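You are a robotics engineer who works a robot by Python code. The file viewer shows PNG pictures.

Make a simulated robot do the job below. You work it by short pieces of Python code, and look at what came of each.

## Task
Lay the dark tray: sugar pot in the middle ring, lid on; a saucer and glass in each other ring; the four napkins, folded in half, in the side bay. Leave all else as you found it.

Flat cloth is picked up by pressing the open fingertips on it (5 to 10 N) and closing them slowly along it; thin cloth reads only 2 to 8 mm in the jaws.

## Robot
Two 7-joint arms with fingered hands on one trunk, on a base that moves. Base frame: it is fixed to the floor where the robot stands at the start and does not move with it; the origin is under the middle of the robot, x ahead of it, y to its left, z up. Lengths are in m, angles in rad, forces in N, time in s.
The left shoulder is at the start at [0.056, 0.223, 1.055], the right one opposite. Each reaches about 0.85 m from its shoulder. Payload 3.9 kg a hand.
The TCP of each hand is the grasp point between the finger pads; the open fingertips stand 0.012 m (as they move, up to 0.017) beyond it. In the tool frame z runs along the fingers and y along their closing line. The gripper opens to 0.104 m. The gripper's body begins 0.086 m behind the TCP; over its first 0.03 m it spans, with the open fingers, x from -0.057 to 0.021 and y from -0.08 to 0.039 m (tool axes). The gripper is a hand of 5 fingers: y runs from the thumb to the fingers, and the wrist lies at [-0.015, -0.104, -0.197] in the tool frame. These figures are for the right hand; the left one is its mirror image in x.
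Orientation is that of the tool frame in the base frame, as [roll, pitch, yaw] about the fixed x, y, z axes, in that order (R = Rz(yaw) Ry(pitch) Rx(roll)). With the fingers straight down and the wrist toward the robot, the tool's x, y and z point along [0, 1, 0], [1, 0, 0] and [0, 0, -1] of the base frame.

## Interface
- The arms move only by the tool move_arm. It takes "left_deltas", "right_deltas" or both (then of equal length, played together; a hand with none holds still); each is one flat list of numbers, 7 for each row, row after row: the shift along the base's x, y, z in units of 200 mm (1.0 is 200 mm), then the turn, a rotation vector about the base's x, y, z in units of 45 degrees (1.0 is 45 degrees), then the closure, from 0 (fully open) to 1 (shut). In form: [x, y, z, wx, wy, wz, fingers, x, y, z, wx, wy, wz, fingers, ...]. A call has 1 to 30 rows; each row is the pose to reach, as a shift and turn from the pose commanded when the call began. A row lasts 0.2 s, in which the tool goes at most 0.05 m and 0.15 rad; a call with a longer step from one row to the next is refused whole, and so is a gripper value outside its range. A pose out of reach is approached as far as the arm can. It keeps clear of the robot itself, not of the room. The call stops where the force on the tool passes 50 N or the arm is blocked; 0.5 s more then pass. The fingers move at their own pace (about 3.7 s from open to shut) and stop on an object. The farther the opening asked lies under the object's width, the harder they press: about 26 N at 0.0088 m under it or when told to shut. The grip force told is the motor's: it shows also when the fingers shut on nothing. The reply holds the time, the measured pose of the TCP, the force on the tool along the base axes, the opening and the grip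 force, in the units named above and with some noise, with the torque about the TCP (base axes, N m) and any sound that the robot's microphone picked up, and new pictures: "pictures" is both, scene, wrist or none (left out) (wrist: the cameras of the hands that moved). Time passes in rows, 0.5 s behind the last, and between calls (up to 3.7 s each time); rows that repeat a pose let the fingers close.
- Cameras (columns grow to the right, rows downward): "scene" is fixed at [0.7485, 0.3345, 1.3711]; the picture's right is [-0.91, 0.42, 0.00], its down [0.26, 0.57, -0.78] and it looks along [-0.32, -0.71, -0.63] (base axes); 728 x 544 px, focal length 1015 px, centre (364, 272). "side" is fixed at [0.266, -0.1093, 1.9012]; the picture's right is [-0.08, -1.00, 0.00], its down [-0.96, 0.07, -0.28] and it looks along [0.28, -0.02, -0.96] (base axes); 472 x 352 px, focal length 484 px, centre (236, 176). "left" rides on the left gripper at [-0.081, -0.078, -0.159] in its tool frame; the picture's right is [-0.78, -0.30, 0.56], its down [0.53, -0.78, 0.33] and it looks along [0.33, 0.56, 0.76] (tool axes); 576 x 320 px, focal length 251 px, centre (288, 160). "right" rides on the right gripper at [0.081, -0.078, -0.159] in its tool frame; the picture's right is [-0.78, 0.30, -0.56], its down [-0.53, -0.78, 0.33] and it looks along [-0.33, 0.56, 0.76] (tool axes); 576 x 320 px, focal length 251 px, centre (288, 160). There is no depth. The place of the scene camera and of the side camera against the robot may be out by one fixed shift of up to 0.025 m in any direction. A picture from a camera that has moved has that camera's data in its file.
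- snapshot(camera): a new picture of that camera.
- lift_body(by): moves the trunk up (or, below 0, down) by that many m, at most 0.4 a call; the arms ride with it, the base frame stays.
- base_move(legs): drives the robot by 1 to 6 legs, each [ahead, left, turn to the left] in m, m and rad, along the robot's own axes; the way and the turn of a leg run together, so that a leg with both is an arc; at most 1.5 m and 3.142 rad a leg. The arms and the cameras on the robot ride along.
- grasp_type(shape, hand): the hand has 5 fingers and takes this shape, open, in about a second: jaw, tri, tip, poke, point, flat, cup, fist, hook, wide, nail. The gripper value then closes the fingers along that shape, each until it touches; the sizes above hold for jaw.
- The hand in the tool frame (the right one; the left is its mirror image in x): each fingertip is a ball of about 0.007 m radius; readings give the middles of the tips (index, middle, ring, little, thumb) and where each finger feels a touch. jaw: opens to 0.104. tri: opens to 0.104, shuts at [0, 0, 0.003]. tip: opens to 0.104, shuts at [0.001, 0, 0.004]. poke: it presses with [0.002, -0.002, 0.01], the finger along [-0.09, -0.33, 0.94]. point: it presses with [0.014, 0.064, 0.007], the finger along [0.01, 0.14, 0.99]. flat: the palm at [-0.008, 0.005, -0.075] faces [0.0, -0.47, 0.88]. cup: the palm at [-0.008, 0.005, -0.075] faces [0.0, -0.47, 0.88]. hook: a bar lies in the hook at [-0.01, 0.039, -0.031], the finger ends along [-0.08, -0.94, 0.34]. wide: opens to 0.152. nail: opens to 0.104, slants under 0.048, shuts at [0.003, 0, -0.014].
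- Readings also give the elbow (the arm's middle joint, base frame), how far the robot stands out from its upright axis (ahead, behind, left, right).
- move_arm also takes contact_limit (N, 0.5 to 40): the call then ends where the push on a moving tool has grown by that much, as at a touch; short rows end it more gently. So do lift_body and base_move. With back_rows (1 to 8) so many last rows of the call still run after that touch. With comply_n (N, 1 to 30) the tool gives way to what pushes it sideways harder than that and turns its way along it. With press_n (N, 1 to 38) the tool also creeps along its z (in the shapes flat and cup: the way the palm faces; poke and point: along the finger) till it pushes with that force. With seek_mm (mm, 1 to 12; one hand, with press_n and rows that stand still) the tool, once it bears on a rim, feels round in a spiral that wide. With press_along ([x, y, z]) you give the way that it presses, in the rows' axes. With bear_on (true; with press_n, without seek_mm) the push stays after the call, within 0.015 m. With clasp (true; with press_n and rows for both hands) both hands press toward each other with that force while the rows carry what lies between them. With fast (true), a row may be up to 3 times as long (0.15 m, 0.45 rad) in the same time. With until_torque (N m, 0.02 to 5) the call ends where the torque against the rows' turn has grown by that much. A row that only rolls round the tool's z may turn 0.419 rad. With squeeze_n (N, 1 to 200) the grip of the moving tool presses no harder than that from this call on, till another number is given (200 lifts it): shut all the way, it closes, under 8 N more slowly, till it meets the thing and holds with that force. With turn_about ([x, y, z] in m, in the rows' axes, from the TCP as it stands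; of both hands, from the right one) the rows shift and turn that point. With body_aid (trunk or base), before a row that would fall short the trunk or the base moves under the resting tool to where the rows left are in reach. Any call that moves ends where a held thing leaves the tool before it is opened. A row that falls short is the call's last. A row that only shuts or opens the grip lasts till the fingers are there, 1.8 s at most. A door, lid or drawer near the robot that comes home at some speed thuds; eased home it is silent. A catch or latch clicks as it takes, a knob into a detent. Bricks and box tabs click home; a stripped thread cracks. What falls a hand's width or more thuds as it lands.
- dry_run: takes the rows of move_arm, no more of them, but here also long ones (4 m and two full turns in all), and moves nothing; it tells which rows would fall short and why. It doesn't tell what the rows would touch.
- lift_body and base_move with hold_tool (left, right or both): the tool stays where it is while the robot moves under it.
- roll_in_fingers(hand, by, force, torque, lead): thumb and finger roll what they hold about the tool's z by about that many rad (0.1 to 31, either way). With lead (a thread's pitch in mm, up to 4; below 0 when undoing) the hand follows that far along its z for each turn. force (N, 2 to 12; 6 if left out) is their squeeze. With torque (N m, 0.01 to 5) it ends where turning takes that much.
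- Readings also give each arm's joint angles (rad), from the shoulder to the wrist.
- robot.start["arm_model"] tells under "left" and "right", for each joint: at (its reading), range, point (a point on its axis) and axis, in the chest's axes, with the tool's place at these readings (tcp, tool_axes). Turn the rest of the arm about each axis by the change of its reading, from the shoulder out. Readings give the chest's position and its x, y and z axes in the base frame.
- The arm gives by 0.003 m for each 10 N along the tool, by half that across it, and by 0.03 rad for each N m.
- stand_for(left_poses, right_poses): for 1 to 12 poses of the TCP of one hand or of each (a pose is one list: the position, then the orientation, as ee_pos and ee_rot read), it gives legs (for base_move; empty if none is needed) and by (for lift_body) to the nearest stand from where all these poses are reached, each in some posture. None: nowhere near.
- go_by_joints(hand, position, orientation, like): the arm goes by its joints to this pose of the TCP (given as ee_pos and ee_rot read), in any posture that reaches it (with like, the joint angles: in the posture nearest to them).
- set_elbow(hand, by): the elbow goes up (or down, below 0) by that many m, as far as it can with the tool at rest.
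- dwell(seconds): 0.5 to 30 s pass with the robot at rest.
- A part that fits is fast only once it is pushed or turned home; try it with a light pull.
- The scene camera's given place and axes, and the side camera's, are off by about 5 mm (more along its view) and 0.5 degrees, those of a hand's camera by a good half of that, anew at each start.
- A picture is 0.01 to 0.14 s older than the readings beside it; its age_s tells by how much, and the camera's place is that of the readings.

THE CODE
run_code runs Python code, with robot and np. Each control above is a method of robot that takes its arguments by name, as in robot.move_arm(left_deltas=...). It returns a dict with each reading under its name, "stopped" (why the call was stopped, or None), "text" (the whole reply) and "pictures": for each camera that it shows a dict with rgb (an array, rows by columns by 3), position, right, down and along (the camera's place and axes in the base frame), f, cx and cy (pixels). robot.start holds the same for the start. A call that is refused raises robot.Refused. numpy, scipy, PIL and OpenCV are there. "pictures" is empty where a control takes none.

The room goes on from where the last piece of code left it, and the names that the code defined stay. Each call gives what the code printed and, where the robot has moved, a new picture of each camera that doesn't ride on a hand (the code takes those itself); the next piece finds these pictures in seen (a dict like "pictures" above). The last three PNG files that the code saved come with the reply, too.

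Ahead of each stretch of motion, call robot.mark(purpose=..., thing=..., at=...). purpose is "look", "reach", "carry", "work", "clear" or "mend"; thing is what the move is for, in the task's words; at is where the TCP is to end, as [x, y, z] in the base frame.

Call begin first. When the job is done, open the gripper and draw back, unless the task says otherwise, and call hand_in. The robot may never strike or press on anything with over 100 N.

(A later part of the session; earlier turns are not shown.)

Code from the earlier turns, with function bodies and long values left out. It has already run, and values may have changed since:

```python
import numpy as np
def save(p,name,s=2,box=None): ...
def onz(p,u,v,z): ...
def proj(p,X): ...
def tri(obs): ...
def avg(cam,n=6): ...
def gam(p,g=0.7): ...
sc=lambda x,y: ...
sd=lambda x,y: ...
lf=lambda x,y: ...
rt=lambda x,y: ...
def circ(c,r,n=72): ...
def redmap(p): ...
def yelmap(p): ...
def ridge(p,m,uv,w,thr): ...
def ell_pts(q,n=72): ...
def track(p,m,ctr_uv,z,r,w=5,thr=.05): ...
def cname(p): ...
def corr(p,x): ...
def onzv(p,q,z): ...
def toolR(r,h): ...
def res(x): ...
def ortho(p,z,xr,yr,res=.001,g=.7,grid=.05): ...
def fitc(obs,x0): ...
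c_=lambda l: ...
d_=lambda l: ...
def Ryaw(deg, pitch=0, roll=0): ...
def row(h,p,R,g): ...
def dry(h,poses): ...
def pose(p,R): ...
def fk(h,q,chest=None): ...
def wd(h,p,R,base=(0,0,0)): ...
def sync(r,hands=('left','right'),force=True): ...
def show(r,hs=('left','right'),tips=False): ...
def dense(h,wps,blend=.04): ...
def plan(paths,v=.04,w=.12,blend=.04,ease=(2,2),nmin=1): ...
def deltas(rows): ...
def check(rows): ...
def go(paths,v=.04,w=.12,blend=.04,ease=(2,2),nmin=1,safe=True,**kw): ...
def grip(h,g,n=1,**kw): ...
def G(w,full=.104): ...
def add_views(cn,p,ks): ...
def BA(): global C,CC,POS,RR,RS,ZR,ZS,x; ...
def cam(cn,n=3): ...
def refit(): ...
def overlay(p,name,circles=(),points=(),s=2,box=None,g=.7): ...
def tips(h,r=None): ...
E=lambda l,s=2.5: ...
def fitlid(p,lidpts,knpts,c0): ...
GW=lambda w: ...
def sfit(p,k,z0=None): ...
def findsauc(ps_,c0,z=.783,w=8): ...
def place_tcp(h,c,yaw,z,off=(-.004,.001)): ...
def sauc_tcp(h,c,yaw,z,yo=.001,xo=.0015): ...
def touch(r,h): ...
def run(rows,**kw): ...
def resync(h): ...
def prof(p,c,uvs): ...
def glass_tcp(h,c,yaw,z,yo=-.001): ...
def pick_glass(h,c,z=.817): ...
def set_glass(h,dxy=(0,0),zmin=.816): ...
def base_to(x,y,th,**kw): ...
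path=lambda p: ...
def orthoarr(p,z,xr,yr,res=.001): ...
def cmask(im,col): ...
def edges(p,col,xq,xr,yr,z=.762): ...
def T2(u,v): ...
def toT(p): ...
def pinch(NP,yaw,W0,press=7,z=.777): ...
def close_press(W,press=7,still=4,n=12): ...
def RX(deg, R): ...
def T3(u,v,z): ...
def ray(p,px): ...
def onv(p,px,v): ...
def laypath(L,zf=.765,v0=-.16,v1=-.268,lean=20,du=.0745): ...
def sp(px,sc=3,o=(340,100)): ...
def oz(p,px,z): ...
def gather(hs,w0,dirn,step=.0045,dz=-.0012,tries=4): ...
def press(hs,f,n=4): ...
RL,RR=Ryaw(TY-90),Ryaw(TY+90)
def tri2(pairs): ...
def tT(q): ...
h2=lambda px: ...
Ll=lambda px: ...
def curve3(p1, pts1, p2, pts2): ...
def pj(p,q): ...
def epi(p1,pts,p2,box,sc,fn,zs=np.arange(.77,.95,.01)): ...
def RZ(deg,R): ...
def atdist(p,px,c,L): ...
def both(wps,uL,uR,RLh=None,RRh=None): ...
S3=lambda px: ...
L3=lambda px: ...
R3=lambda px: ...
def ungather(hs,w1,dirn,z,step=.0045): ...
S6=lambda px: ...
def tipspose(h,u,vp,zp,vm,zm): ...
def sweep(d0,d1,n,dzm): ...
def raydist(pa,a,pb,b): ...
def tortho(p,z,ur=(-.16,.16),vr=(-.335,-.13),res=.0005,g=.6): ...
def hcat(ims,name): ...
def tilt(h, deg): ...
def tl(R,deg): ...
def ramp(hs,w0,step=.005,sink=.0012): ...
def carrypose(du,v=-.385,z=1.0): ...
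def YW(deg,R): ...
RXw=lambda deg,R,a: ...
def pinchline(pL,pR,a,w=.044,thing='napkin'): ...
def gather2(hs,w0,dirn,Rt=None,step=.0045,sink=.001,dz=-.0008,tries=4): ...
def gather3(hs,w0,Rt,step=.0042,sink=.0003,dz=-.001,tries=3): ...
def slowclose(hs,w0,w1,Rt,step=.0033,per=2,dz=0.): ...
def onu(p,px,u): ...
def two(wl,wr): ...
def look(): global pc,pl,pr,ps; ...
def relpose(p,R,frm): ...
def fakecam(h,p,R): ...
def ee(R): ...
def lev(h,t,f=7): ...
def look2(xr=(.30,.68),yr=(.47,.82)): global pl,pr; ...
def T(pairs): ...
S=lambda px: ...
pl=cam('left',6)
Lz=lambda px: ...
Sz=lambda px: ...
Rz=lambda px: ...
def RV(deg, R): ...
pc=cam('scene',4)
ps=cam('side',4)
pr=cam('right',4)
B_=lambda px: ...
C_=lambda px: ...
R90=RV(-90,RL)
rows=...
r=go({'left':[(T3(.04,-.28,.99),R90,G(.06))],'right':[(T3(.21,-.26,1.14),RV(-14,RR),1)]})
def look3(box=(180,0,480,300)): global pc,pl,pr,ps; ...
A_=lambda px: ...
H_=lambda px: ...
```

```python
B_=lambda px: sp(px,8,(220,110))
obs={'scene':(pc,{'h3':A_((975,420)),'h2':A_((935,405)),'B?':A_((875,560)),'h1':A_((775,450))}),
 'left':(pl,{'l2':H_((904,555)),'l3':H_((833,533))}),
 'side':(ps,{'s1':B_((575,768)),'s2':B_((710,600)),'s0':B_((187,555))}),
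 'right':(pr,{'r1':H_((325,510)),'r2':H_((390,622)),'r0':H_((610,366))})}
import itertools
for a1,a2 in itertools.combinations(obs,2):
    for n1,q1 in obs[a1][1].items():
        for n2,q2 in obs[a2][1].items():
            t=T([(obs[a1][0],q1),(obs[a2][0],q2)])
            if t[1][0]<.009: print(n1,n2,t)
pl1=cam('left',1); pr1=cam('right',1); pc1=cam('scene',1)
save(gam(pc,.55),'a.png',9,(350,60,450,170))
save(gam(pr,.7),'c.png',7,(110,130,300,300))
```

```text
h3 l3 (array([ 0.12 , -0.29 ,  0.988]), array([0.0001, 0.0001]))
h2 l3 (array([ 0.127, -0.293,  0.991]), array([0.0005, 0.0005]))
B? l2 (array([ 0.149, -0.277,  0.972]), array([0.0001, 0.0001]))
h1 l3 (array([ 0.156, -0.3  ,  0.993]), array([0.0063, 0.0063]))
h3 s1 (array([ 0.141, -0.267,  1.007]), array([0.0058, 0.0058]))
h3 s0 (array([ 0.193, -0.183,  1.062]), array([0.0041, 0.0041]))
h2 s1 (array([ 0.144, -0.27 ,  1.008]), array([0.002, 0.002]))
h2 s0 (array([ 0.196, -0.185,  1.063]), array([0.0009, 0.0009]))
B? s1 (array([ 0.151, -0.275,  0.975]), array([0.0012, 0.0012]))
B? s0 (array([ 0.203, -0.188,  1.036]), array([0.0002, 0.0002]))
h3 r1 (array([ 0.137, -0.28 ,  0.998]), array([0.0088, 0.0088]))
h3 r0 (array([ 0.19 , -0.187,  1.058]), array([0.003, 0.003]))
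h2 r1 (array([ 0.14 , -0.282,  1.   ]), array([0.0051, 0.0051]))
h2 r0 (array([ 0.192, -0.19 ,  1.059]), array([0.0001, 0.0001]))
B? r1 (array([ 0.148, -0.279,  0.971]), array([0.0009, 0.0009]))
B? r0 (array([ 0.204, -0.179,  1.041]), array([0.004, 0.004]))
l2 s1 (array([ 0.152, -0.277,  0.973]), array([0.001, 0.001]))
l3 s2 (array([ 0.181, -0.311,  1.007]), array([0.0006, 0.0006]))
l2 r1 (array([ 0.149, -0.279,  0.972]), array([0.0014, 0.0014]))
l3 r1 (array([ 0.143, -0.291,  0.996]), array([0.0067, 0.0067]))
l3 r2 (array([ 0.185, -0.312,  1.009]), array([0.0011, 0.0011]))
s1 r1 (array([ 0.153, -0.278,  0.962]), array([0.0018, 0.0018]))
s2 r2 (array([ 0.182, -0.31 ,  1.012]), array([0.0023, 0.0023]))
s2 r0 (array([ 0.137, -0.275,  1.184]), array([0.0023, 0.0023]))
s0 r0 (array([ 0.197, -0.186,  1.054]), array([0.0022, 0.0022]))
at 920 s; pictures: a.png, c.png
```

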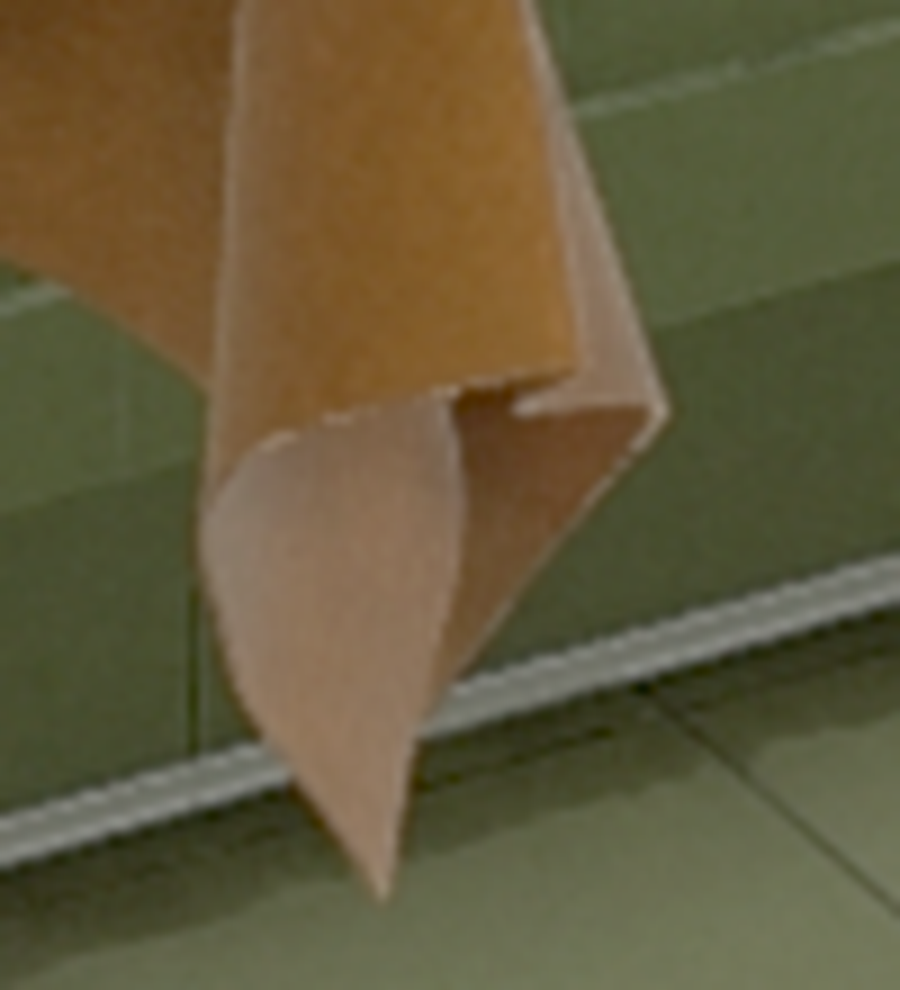

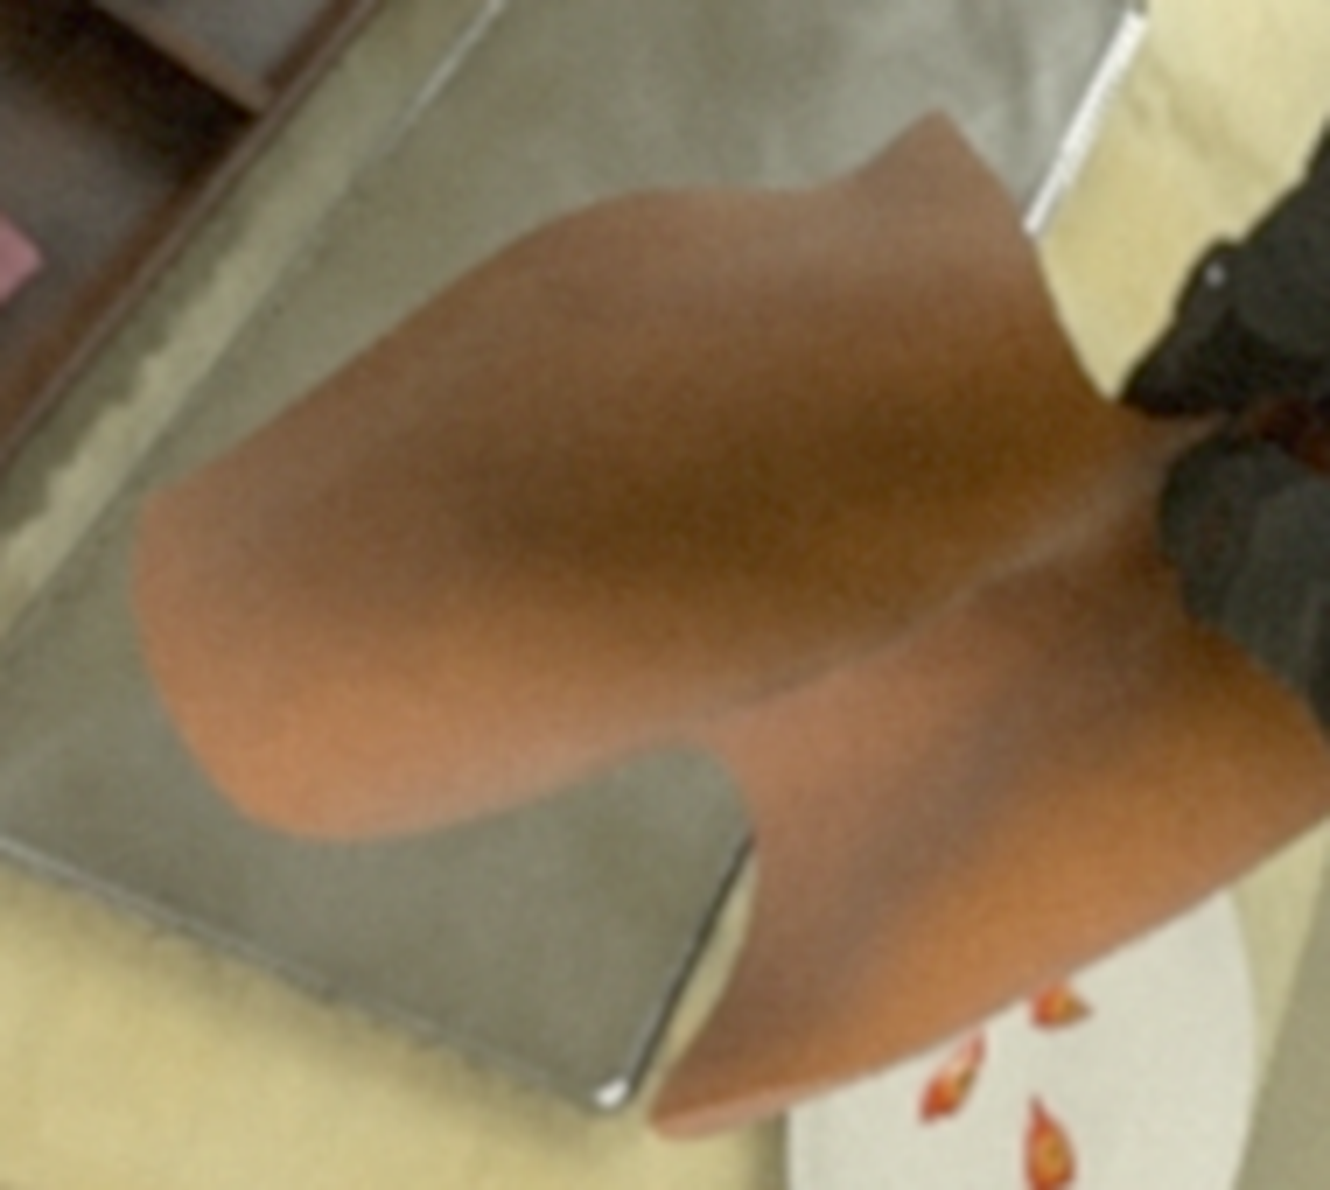

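```python
RG=YW(-52,R90); PG=T3(.161,-.277,.992)-RG[:,2]*.003
rows=plan({'left':[(PG-RG[:,2]*.06,RG,G(.036)),(PG,RG,G(.036))]}); print(check(rows))
robot.mark(purpose='reach',thing='orange napkin',at=PG.tolist())
r=go({'left':[(PG-RG[:,2]*.055,RG,G(.036))]})
show(r,['left'],tips=True)
look3((250,0,550,300))
```

```text
(11, ['every row is in reach'])
t 922.9 stopped None
  left [0.4284, -0.1985, 0.9916] yaw -137.2 z [ 0.679 -0.734 -0.002] F [0.0, -0.5, -0.2] w 0.0365 gf 0.1 elbow [0.201, 0.266, 0.961]
   tips [[-0.0062, 0.0257, 0.0051], [0.0107, 0.026, 0.0034], [0.0277, 0.0256, -0.0006], [0.0434, 0.0282, -0.0123], [-0.0001, -0.0261, 0.0032]]
  > left joints allow a turn about the tool's z of: [2.793, -1.92]
  > stops so far: 1, the hardest at 72 N
at 923 s; pictures: scene, side, a.png, b.png, c.png
```

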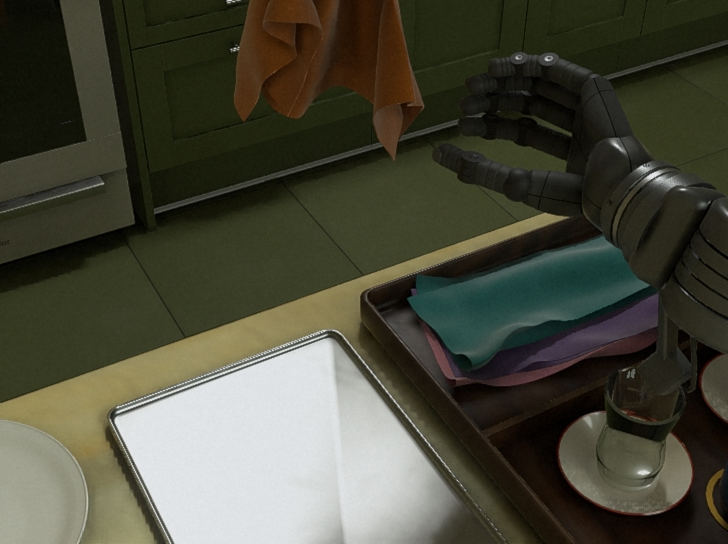

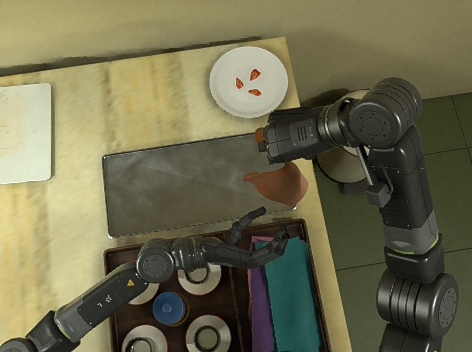

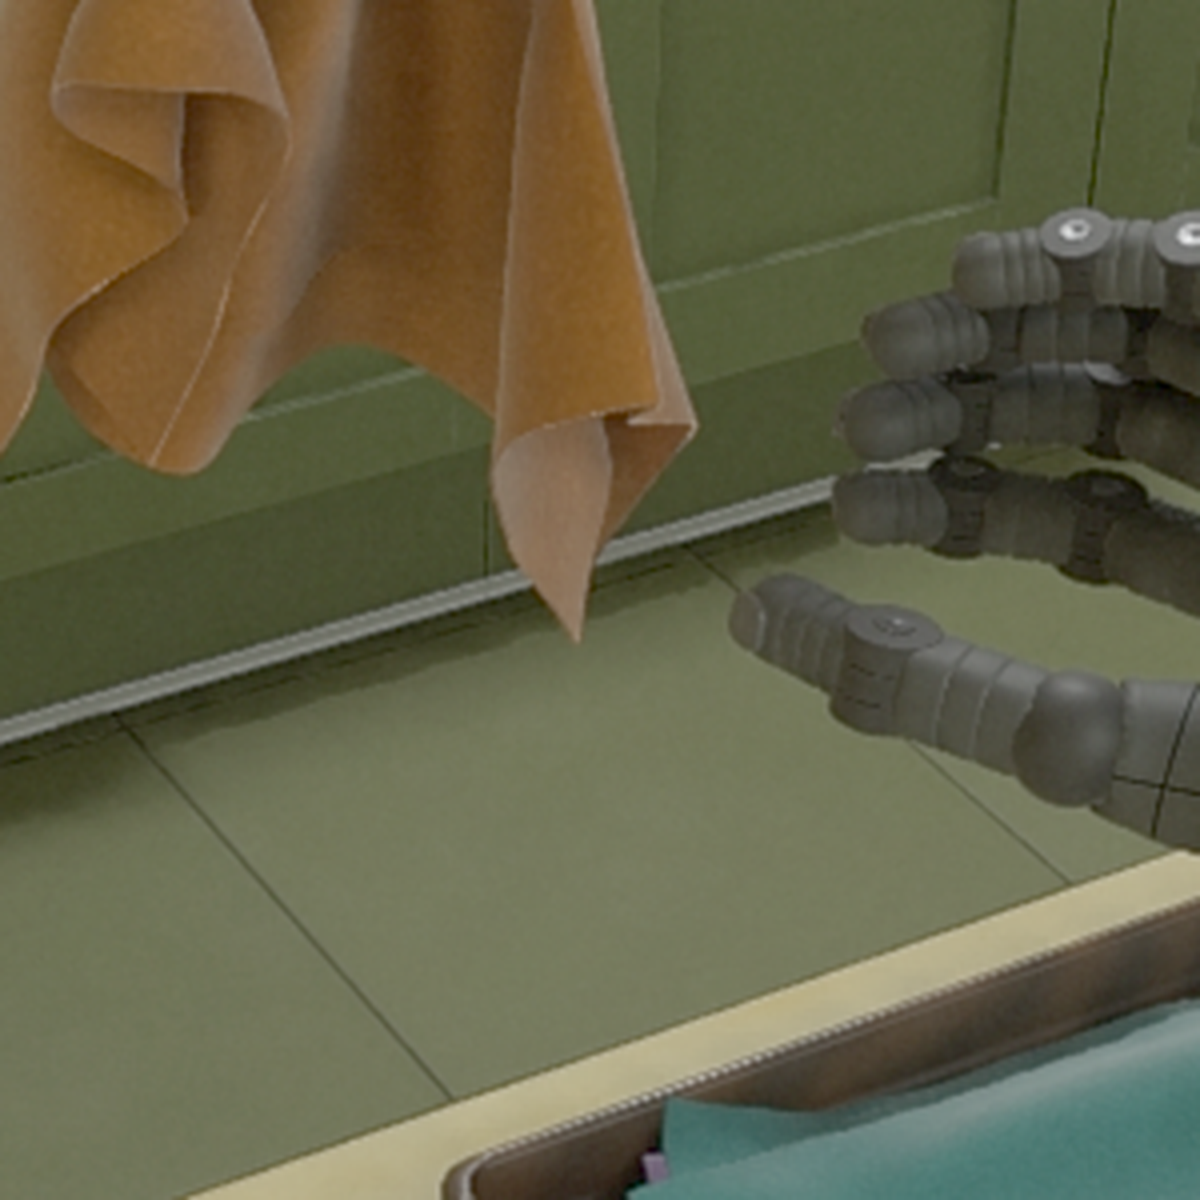

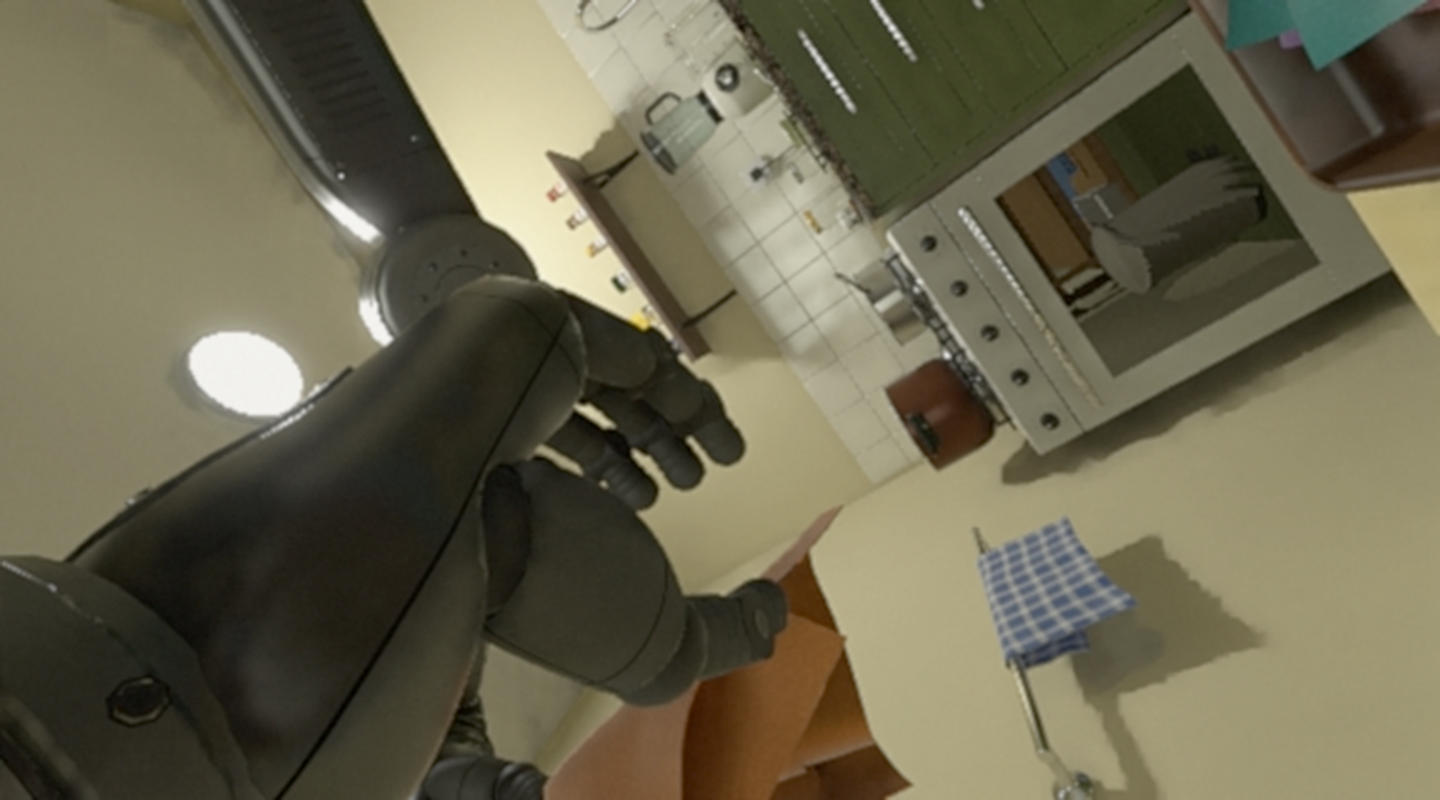

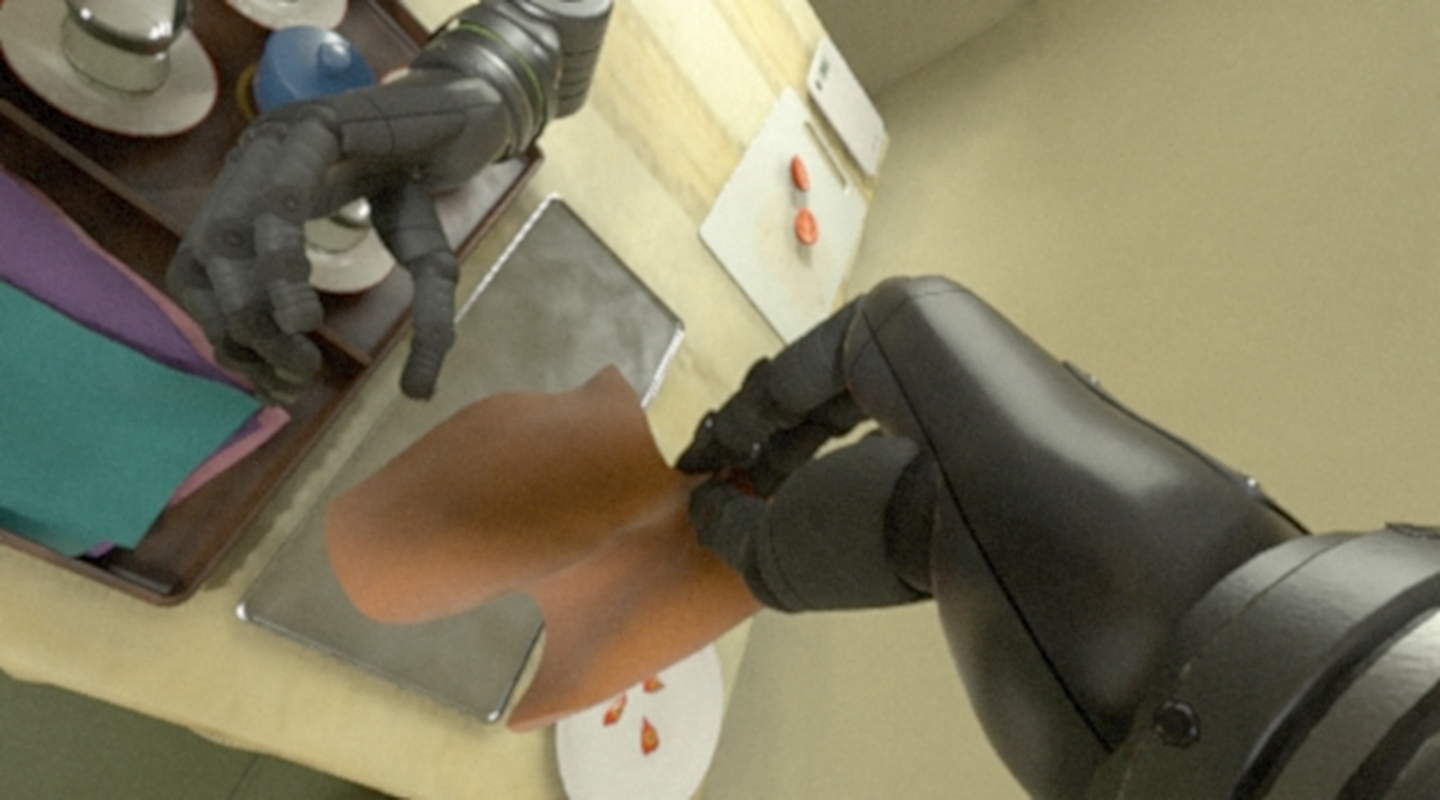

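```python
print(T([(pl,H_((840,507))),(pr,H_((327,510))),(ps,B_((575,768)))]))
r=go({'left':[(PG,RG,G(.028))]},v=.015)
show(r,['left'],tips=True)
look3((250,0,550,300))
save(gam(pl,.6),'b.png',6,(200,120,400,300)); save(gam(pr,.7),'c.png',6,(60,100,280,290))
```

```text
(array([ 0.151, -0.278,  0.974]), array([0.0006, 0.0023, 0.0022]))
t 925.2 stopped None
  left [0.4661, -0.2375, 0.9924] yaw -137.2 z [ 0.679 -0.734 -0.002] F [-0.2, -0.3, -0.5] w 0.03 gf 0.0 elbow [0.221, 0.215, 0.963]
   tips [[-0.0064, 0.0212, 0.0044], [0.0117, 0.0218, 0.0033], [0.0274, 0.0208, -0.0004], [0.0431, 0.0223, -0.0127], [-0.0001, -0.0213, 0.003]]
  > left joints allow a turn about the tool's z of: [2.443, -1.745]
  > stops so far: 1, the hardest at 72 N
at 926 s; pictures: scene, side, a.png, b.png, c.png
```

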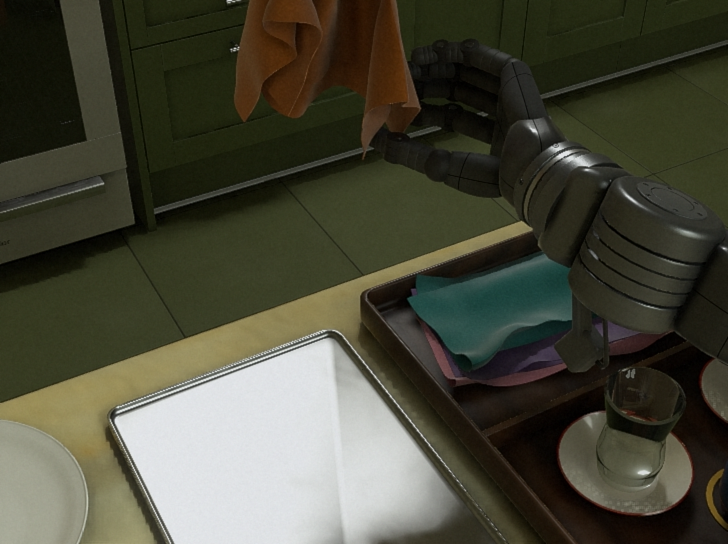

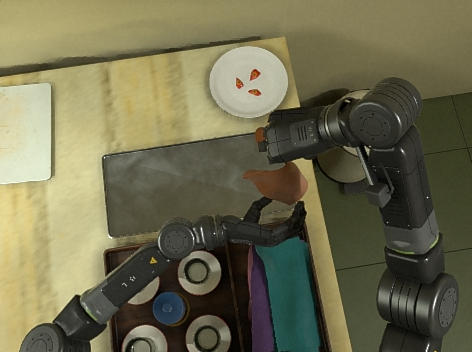

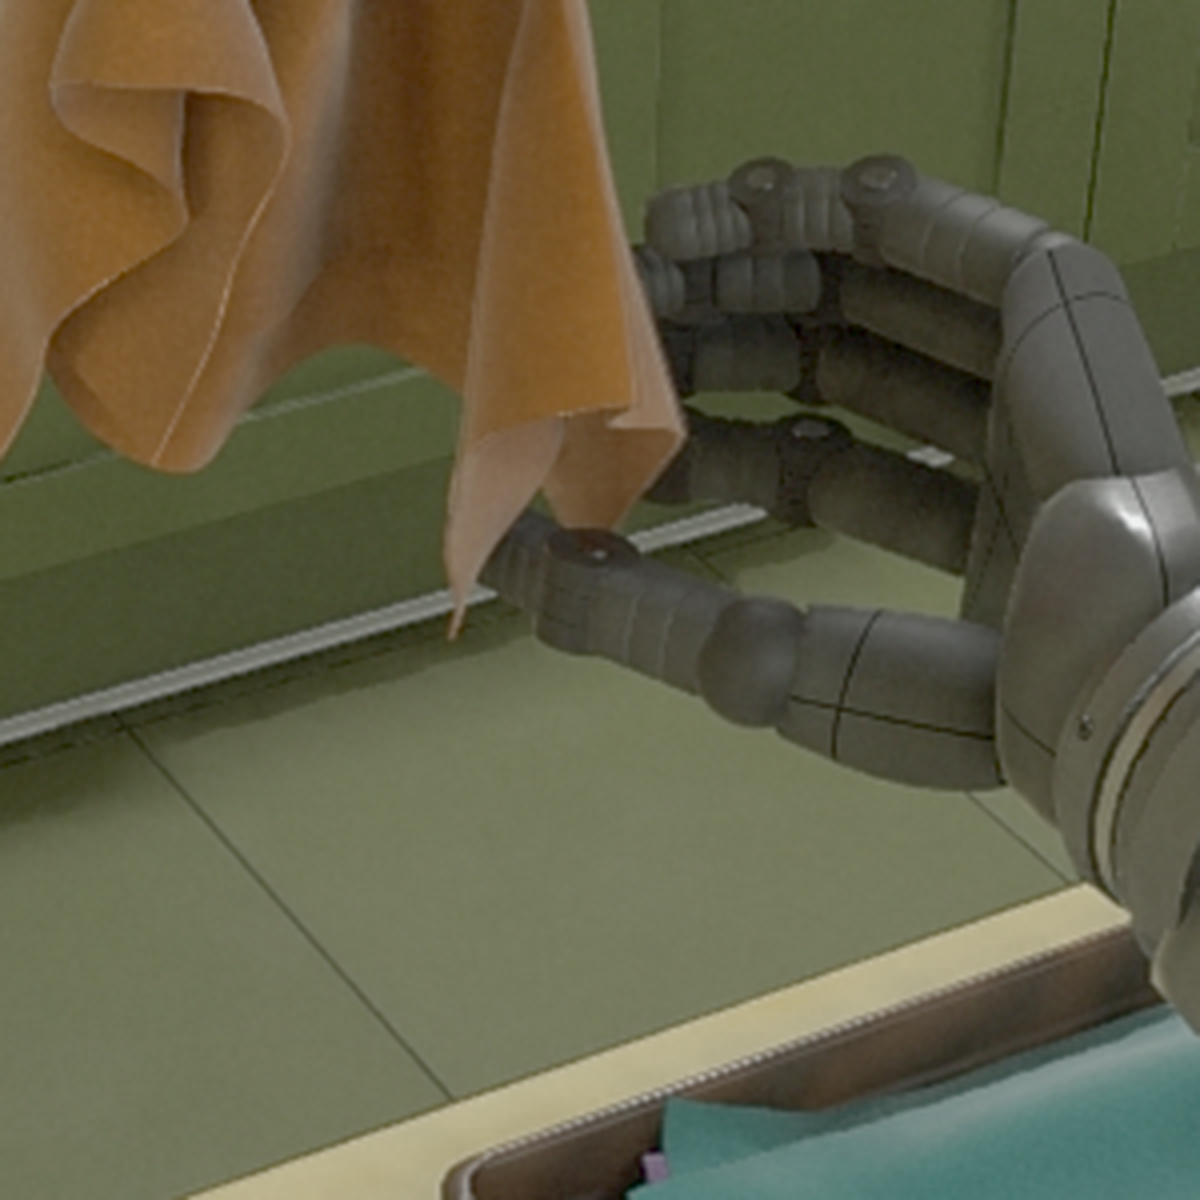

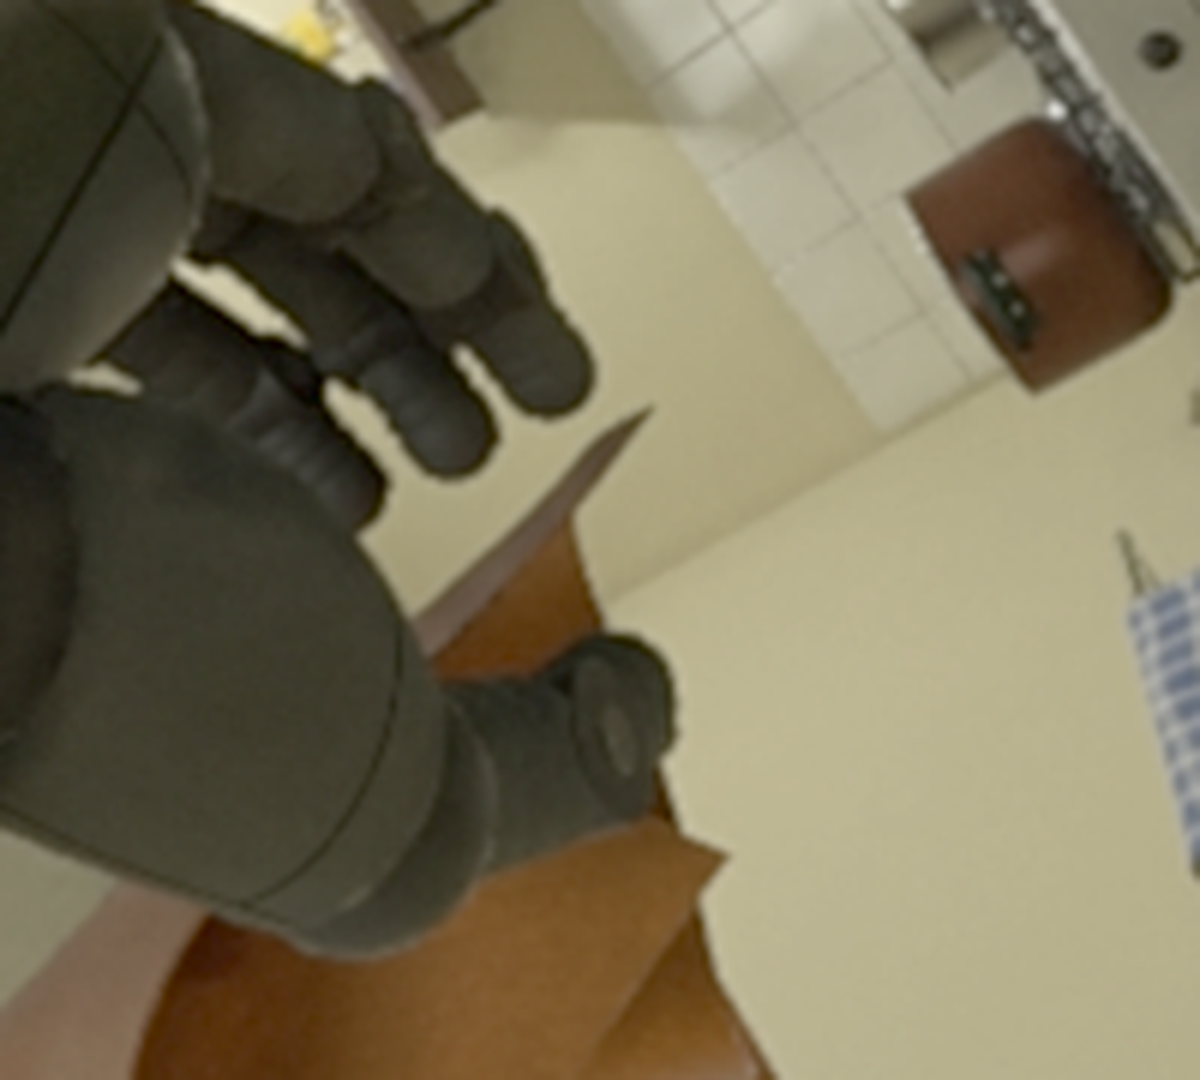

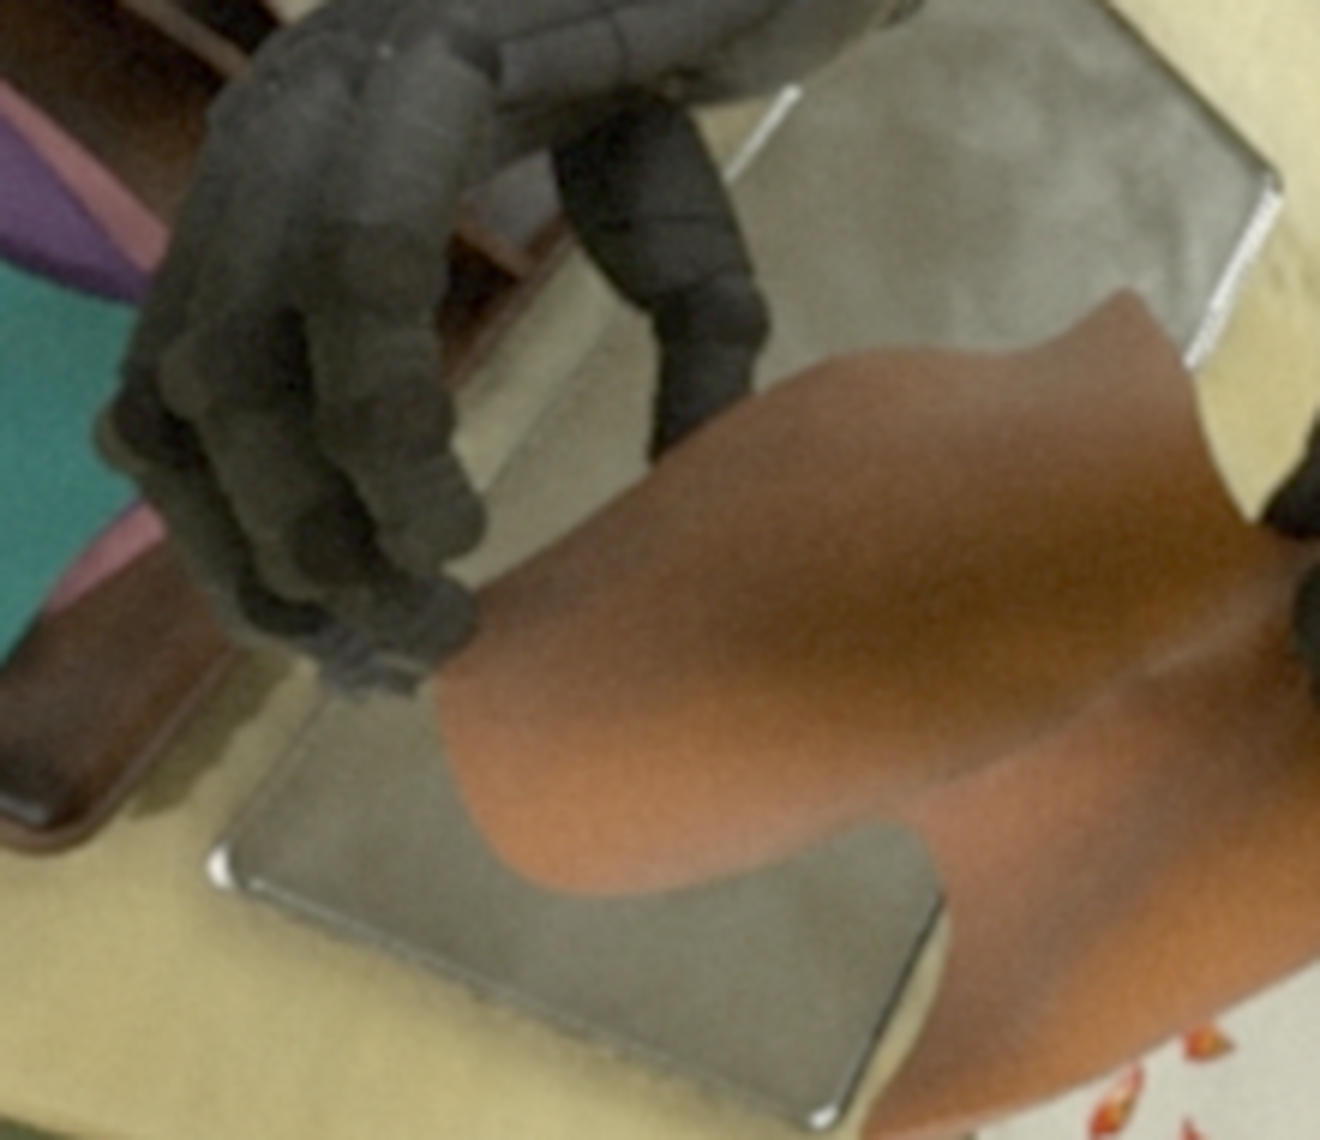

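```python
robot.mark(purpose='work',thing='orange napkin',at=(PG+[0,0,.002]).tolist())
rows={'left':[(PG+[0,0,.002*min(1,(i+1)/3)],RG,G(w)) for i,w in enumerate([.024,.018,.012,.006,0,0,0,0])]}
r=run(rows,squeeze_n=10)
show(r,tips=True)
look3((250,0,550,300))
save(gam(pl,.6),'b.png',6,(200,120,400,300)); save(gam(pr,.7),'c.png',6,(60,100,280,290))
```

```text
t 928.4 stopped None
  left [0.4659, -0.2379, 0.9935] yaw -137.2 z [ 0.679 -0.734 -0.002] F [-0.2, -0.4, -0.5] w 0.0087 gf 10.1 elbow [0.222, 0.214, 0.963]
   tips [[-0.0059, 0.0107, 0.003], [0.0109, 0.0104, 0.0032], [0.0282, 0.0079, -0.0005], [0.0428, 0.0099, -0.0123], [0.0002, -0.0013, 0.0002]]
  right [0.5152, -0.2192, 1.1398] yaw 94.8 z [ 0.235  0.013 -0.972] F [-0.2, 0.4, -0.6] w 0.0 gf 10.5 elbow [0.263, -0.391, 1.146]
   tips [[0.0081, 0.0105, 0.0059], [-0.0104, 0.0083, 0.0053], [-0.0274, 0.0002, -0.0003], [-0.0431, 0.0015, -0.0121], [-0.0002, 0.0019, -0.0004]]
  > left_mean force: [-0.11, -0.32, -0.48]
  > right_mean force: [-0.12, 0.34, -0.69]
  > left joints allow a turn about the tool's z of: [2.443, -1.745]
  > stops so far: 1, the hardest at 72 N
at 929 s; pictures: scene, side, a.png, b.png, c.png
```

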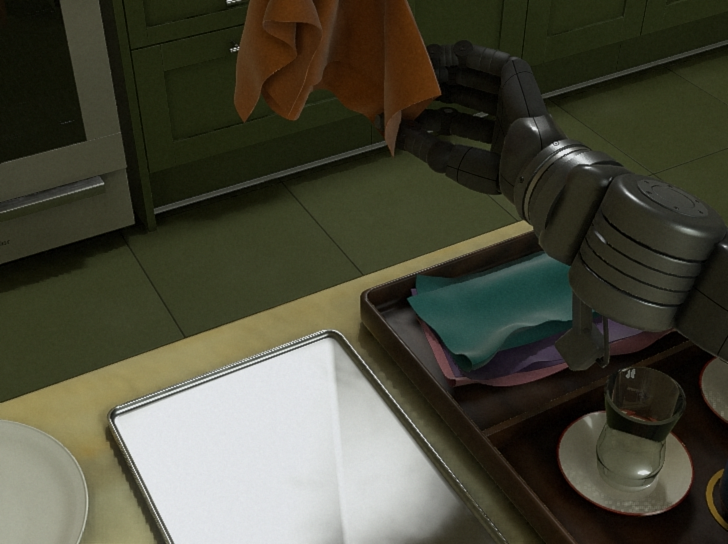

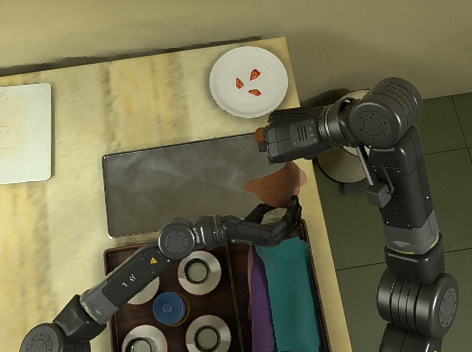

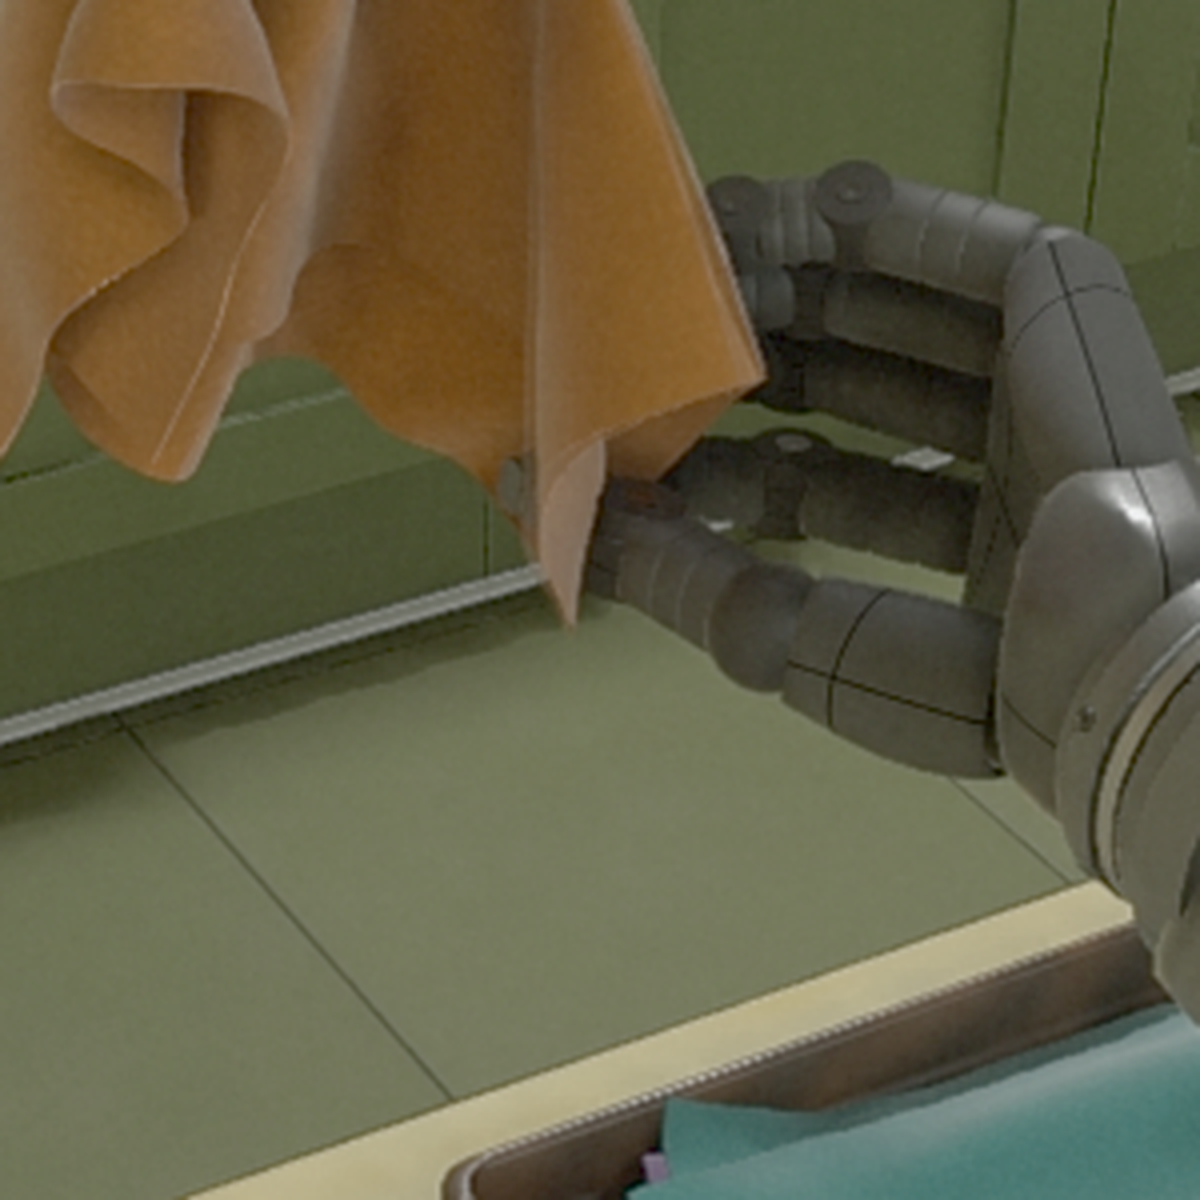

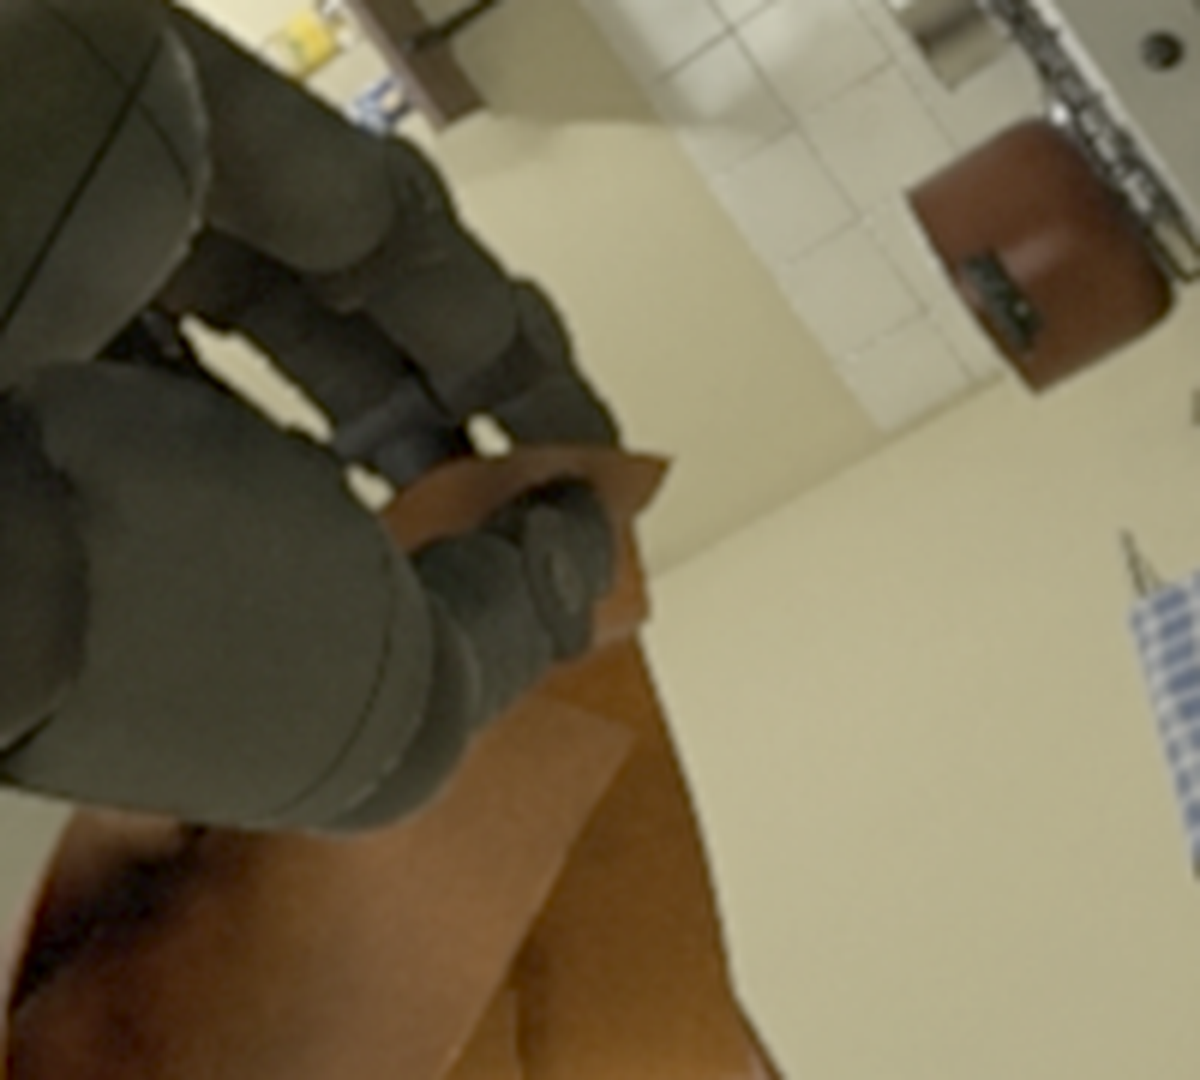

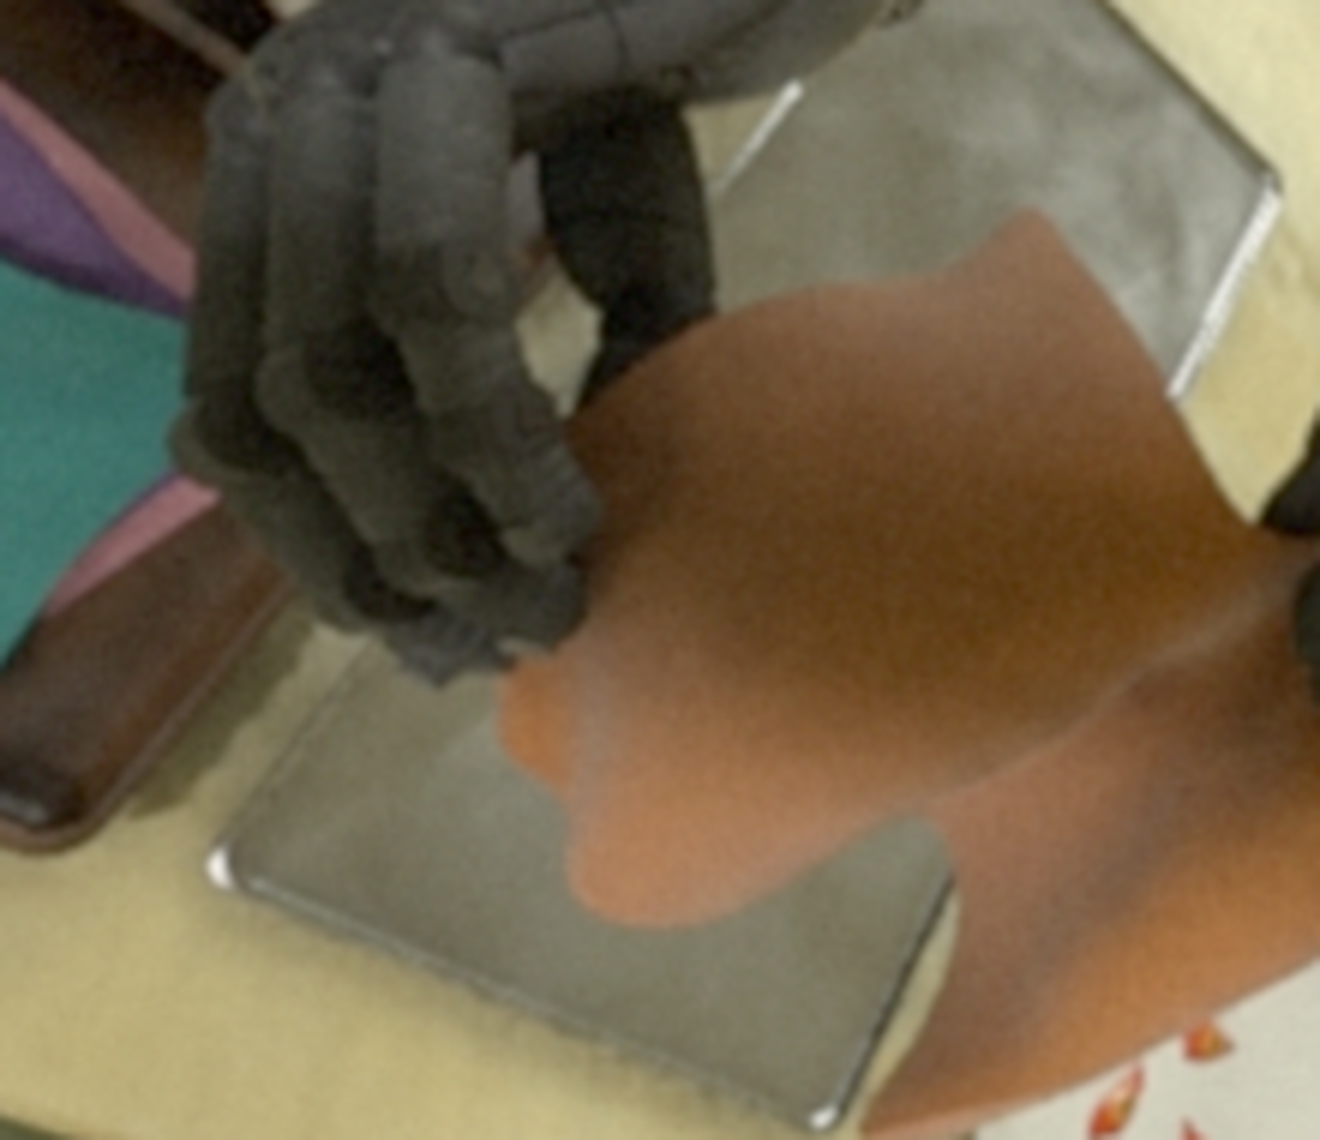

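```python
RLh=YW(-35,RL)
paths={'left':[(T3(.11,-.262,1.06),YW(-45,RV(-45,RL)),1),(T3(.09,-.25,1.16),RLh,1)],
       'right':[(T3(.212,-.275,1.125),RX(8,RV(-7,RR)),1),(T3(.205,-.29,1.09),RX(20,RR),1)]}
rows=plan(paths,v=.03,w=.11); print(check(rows))
print([round(float(np.linalg.norm(a[0]-b[0])),3) for a,b in zip(rows['left'],rows['right'])])
```

```text
(17, ['left hand would fall short: row 14, 15, 16, 17 (row 14: the arm is stretched; short by 0.004 m and 0.035 rad; no clear posture reaches the last pose from here; it does with the base 0.1 m ahead and 0.0 to the left and the trunk moved by 0.15; it does with the tool turned by [-0.262, -0.454, 0.0] rad about the base axes; with body_aid the robot looks for a place from which the rows are in reach)'])
[0.152, 0.147, 0.14, 0.133, 0.128, 0.123, 0.119, 0.115, 0.112, 0.11, 0.11, 0.111, 0.115, 0.121, 0.13, 0.137, 0.14]
at 929 s; pictures: scene, side
```

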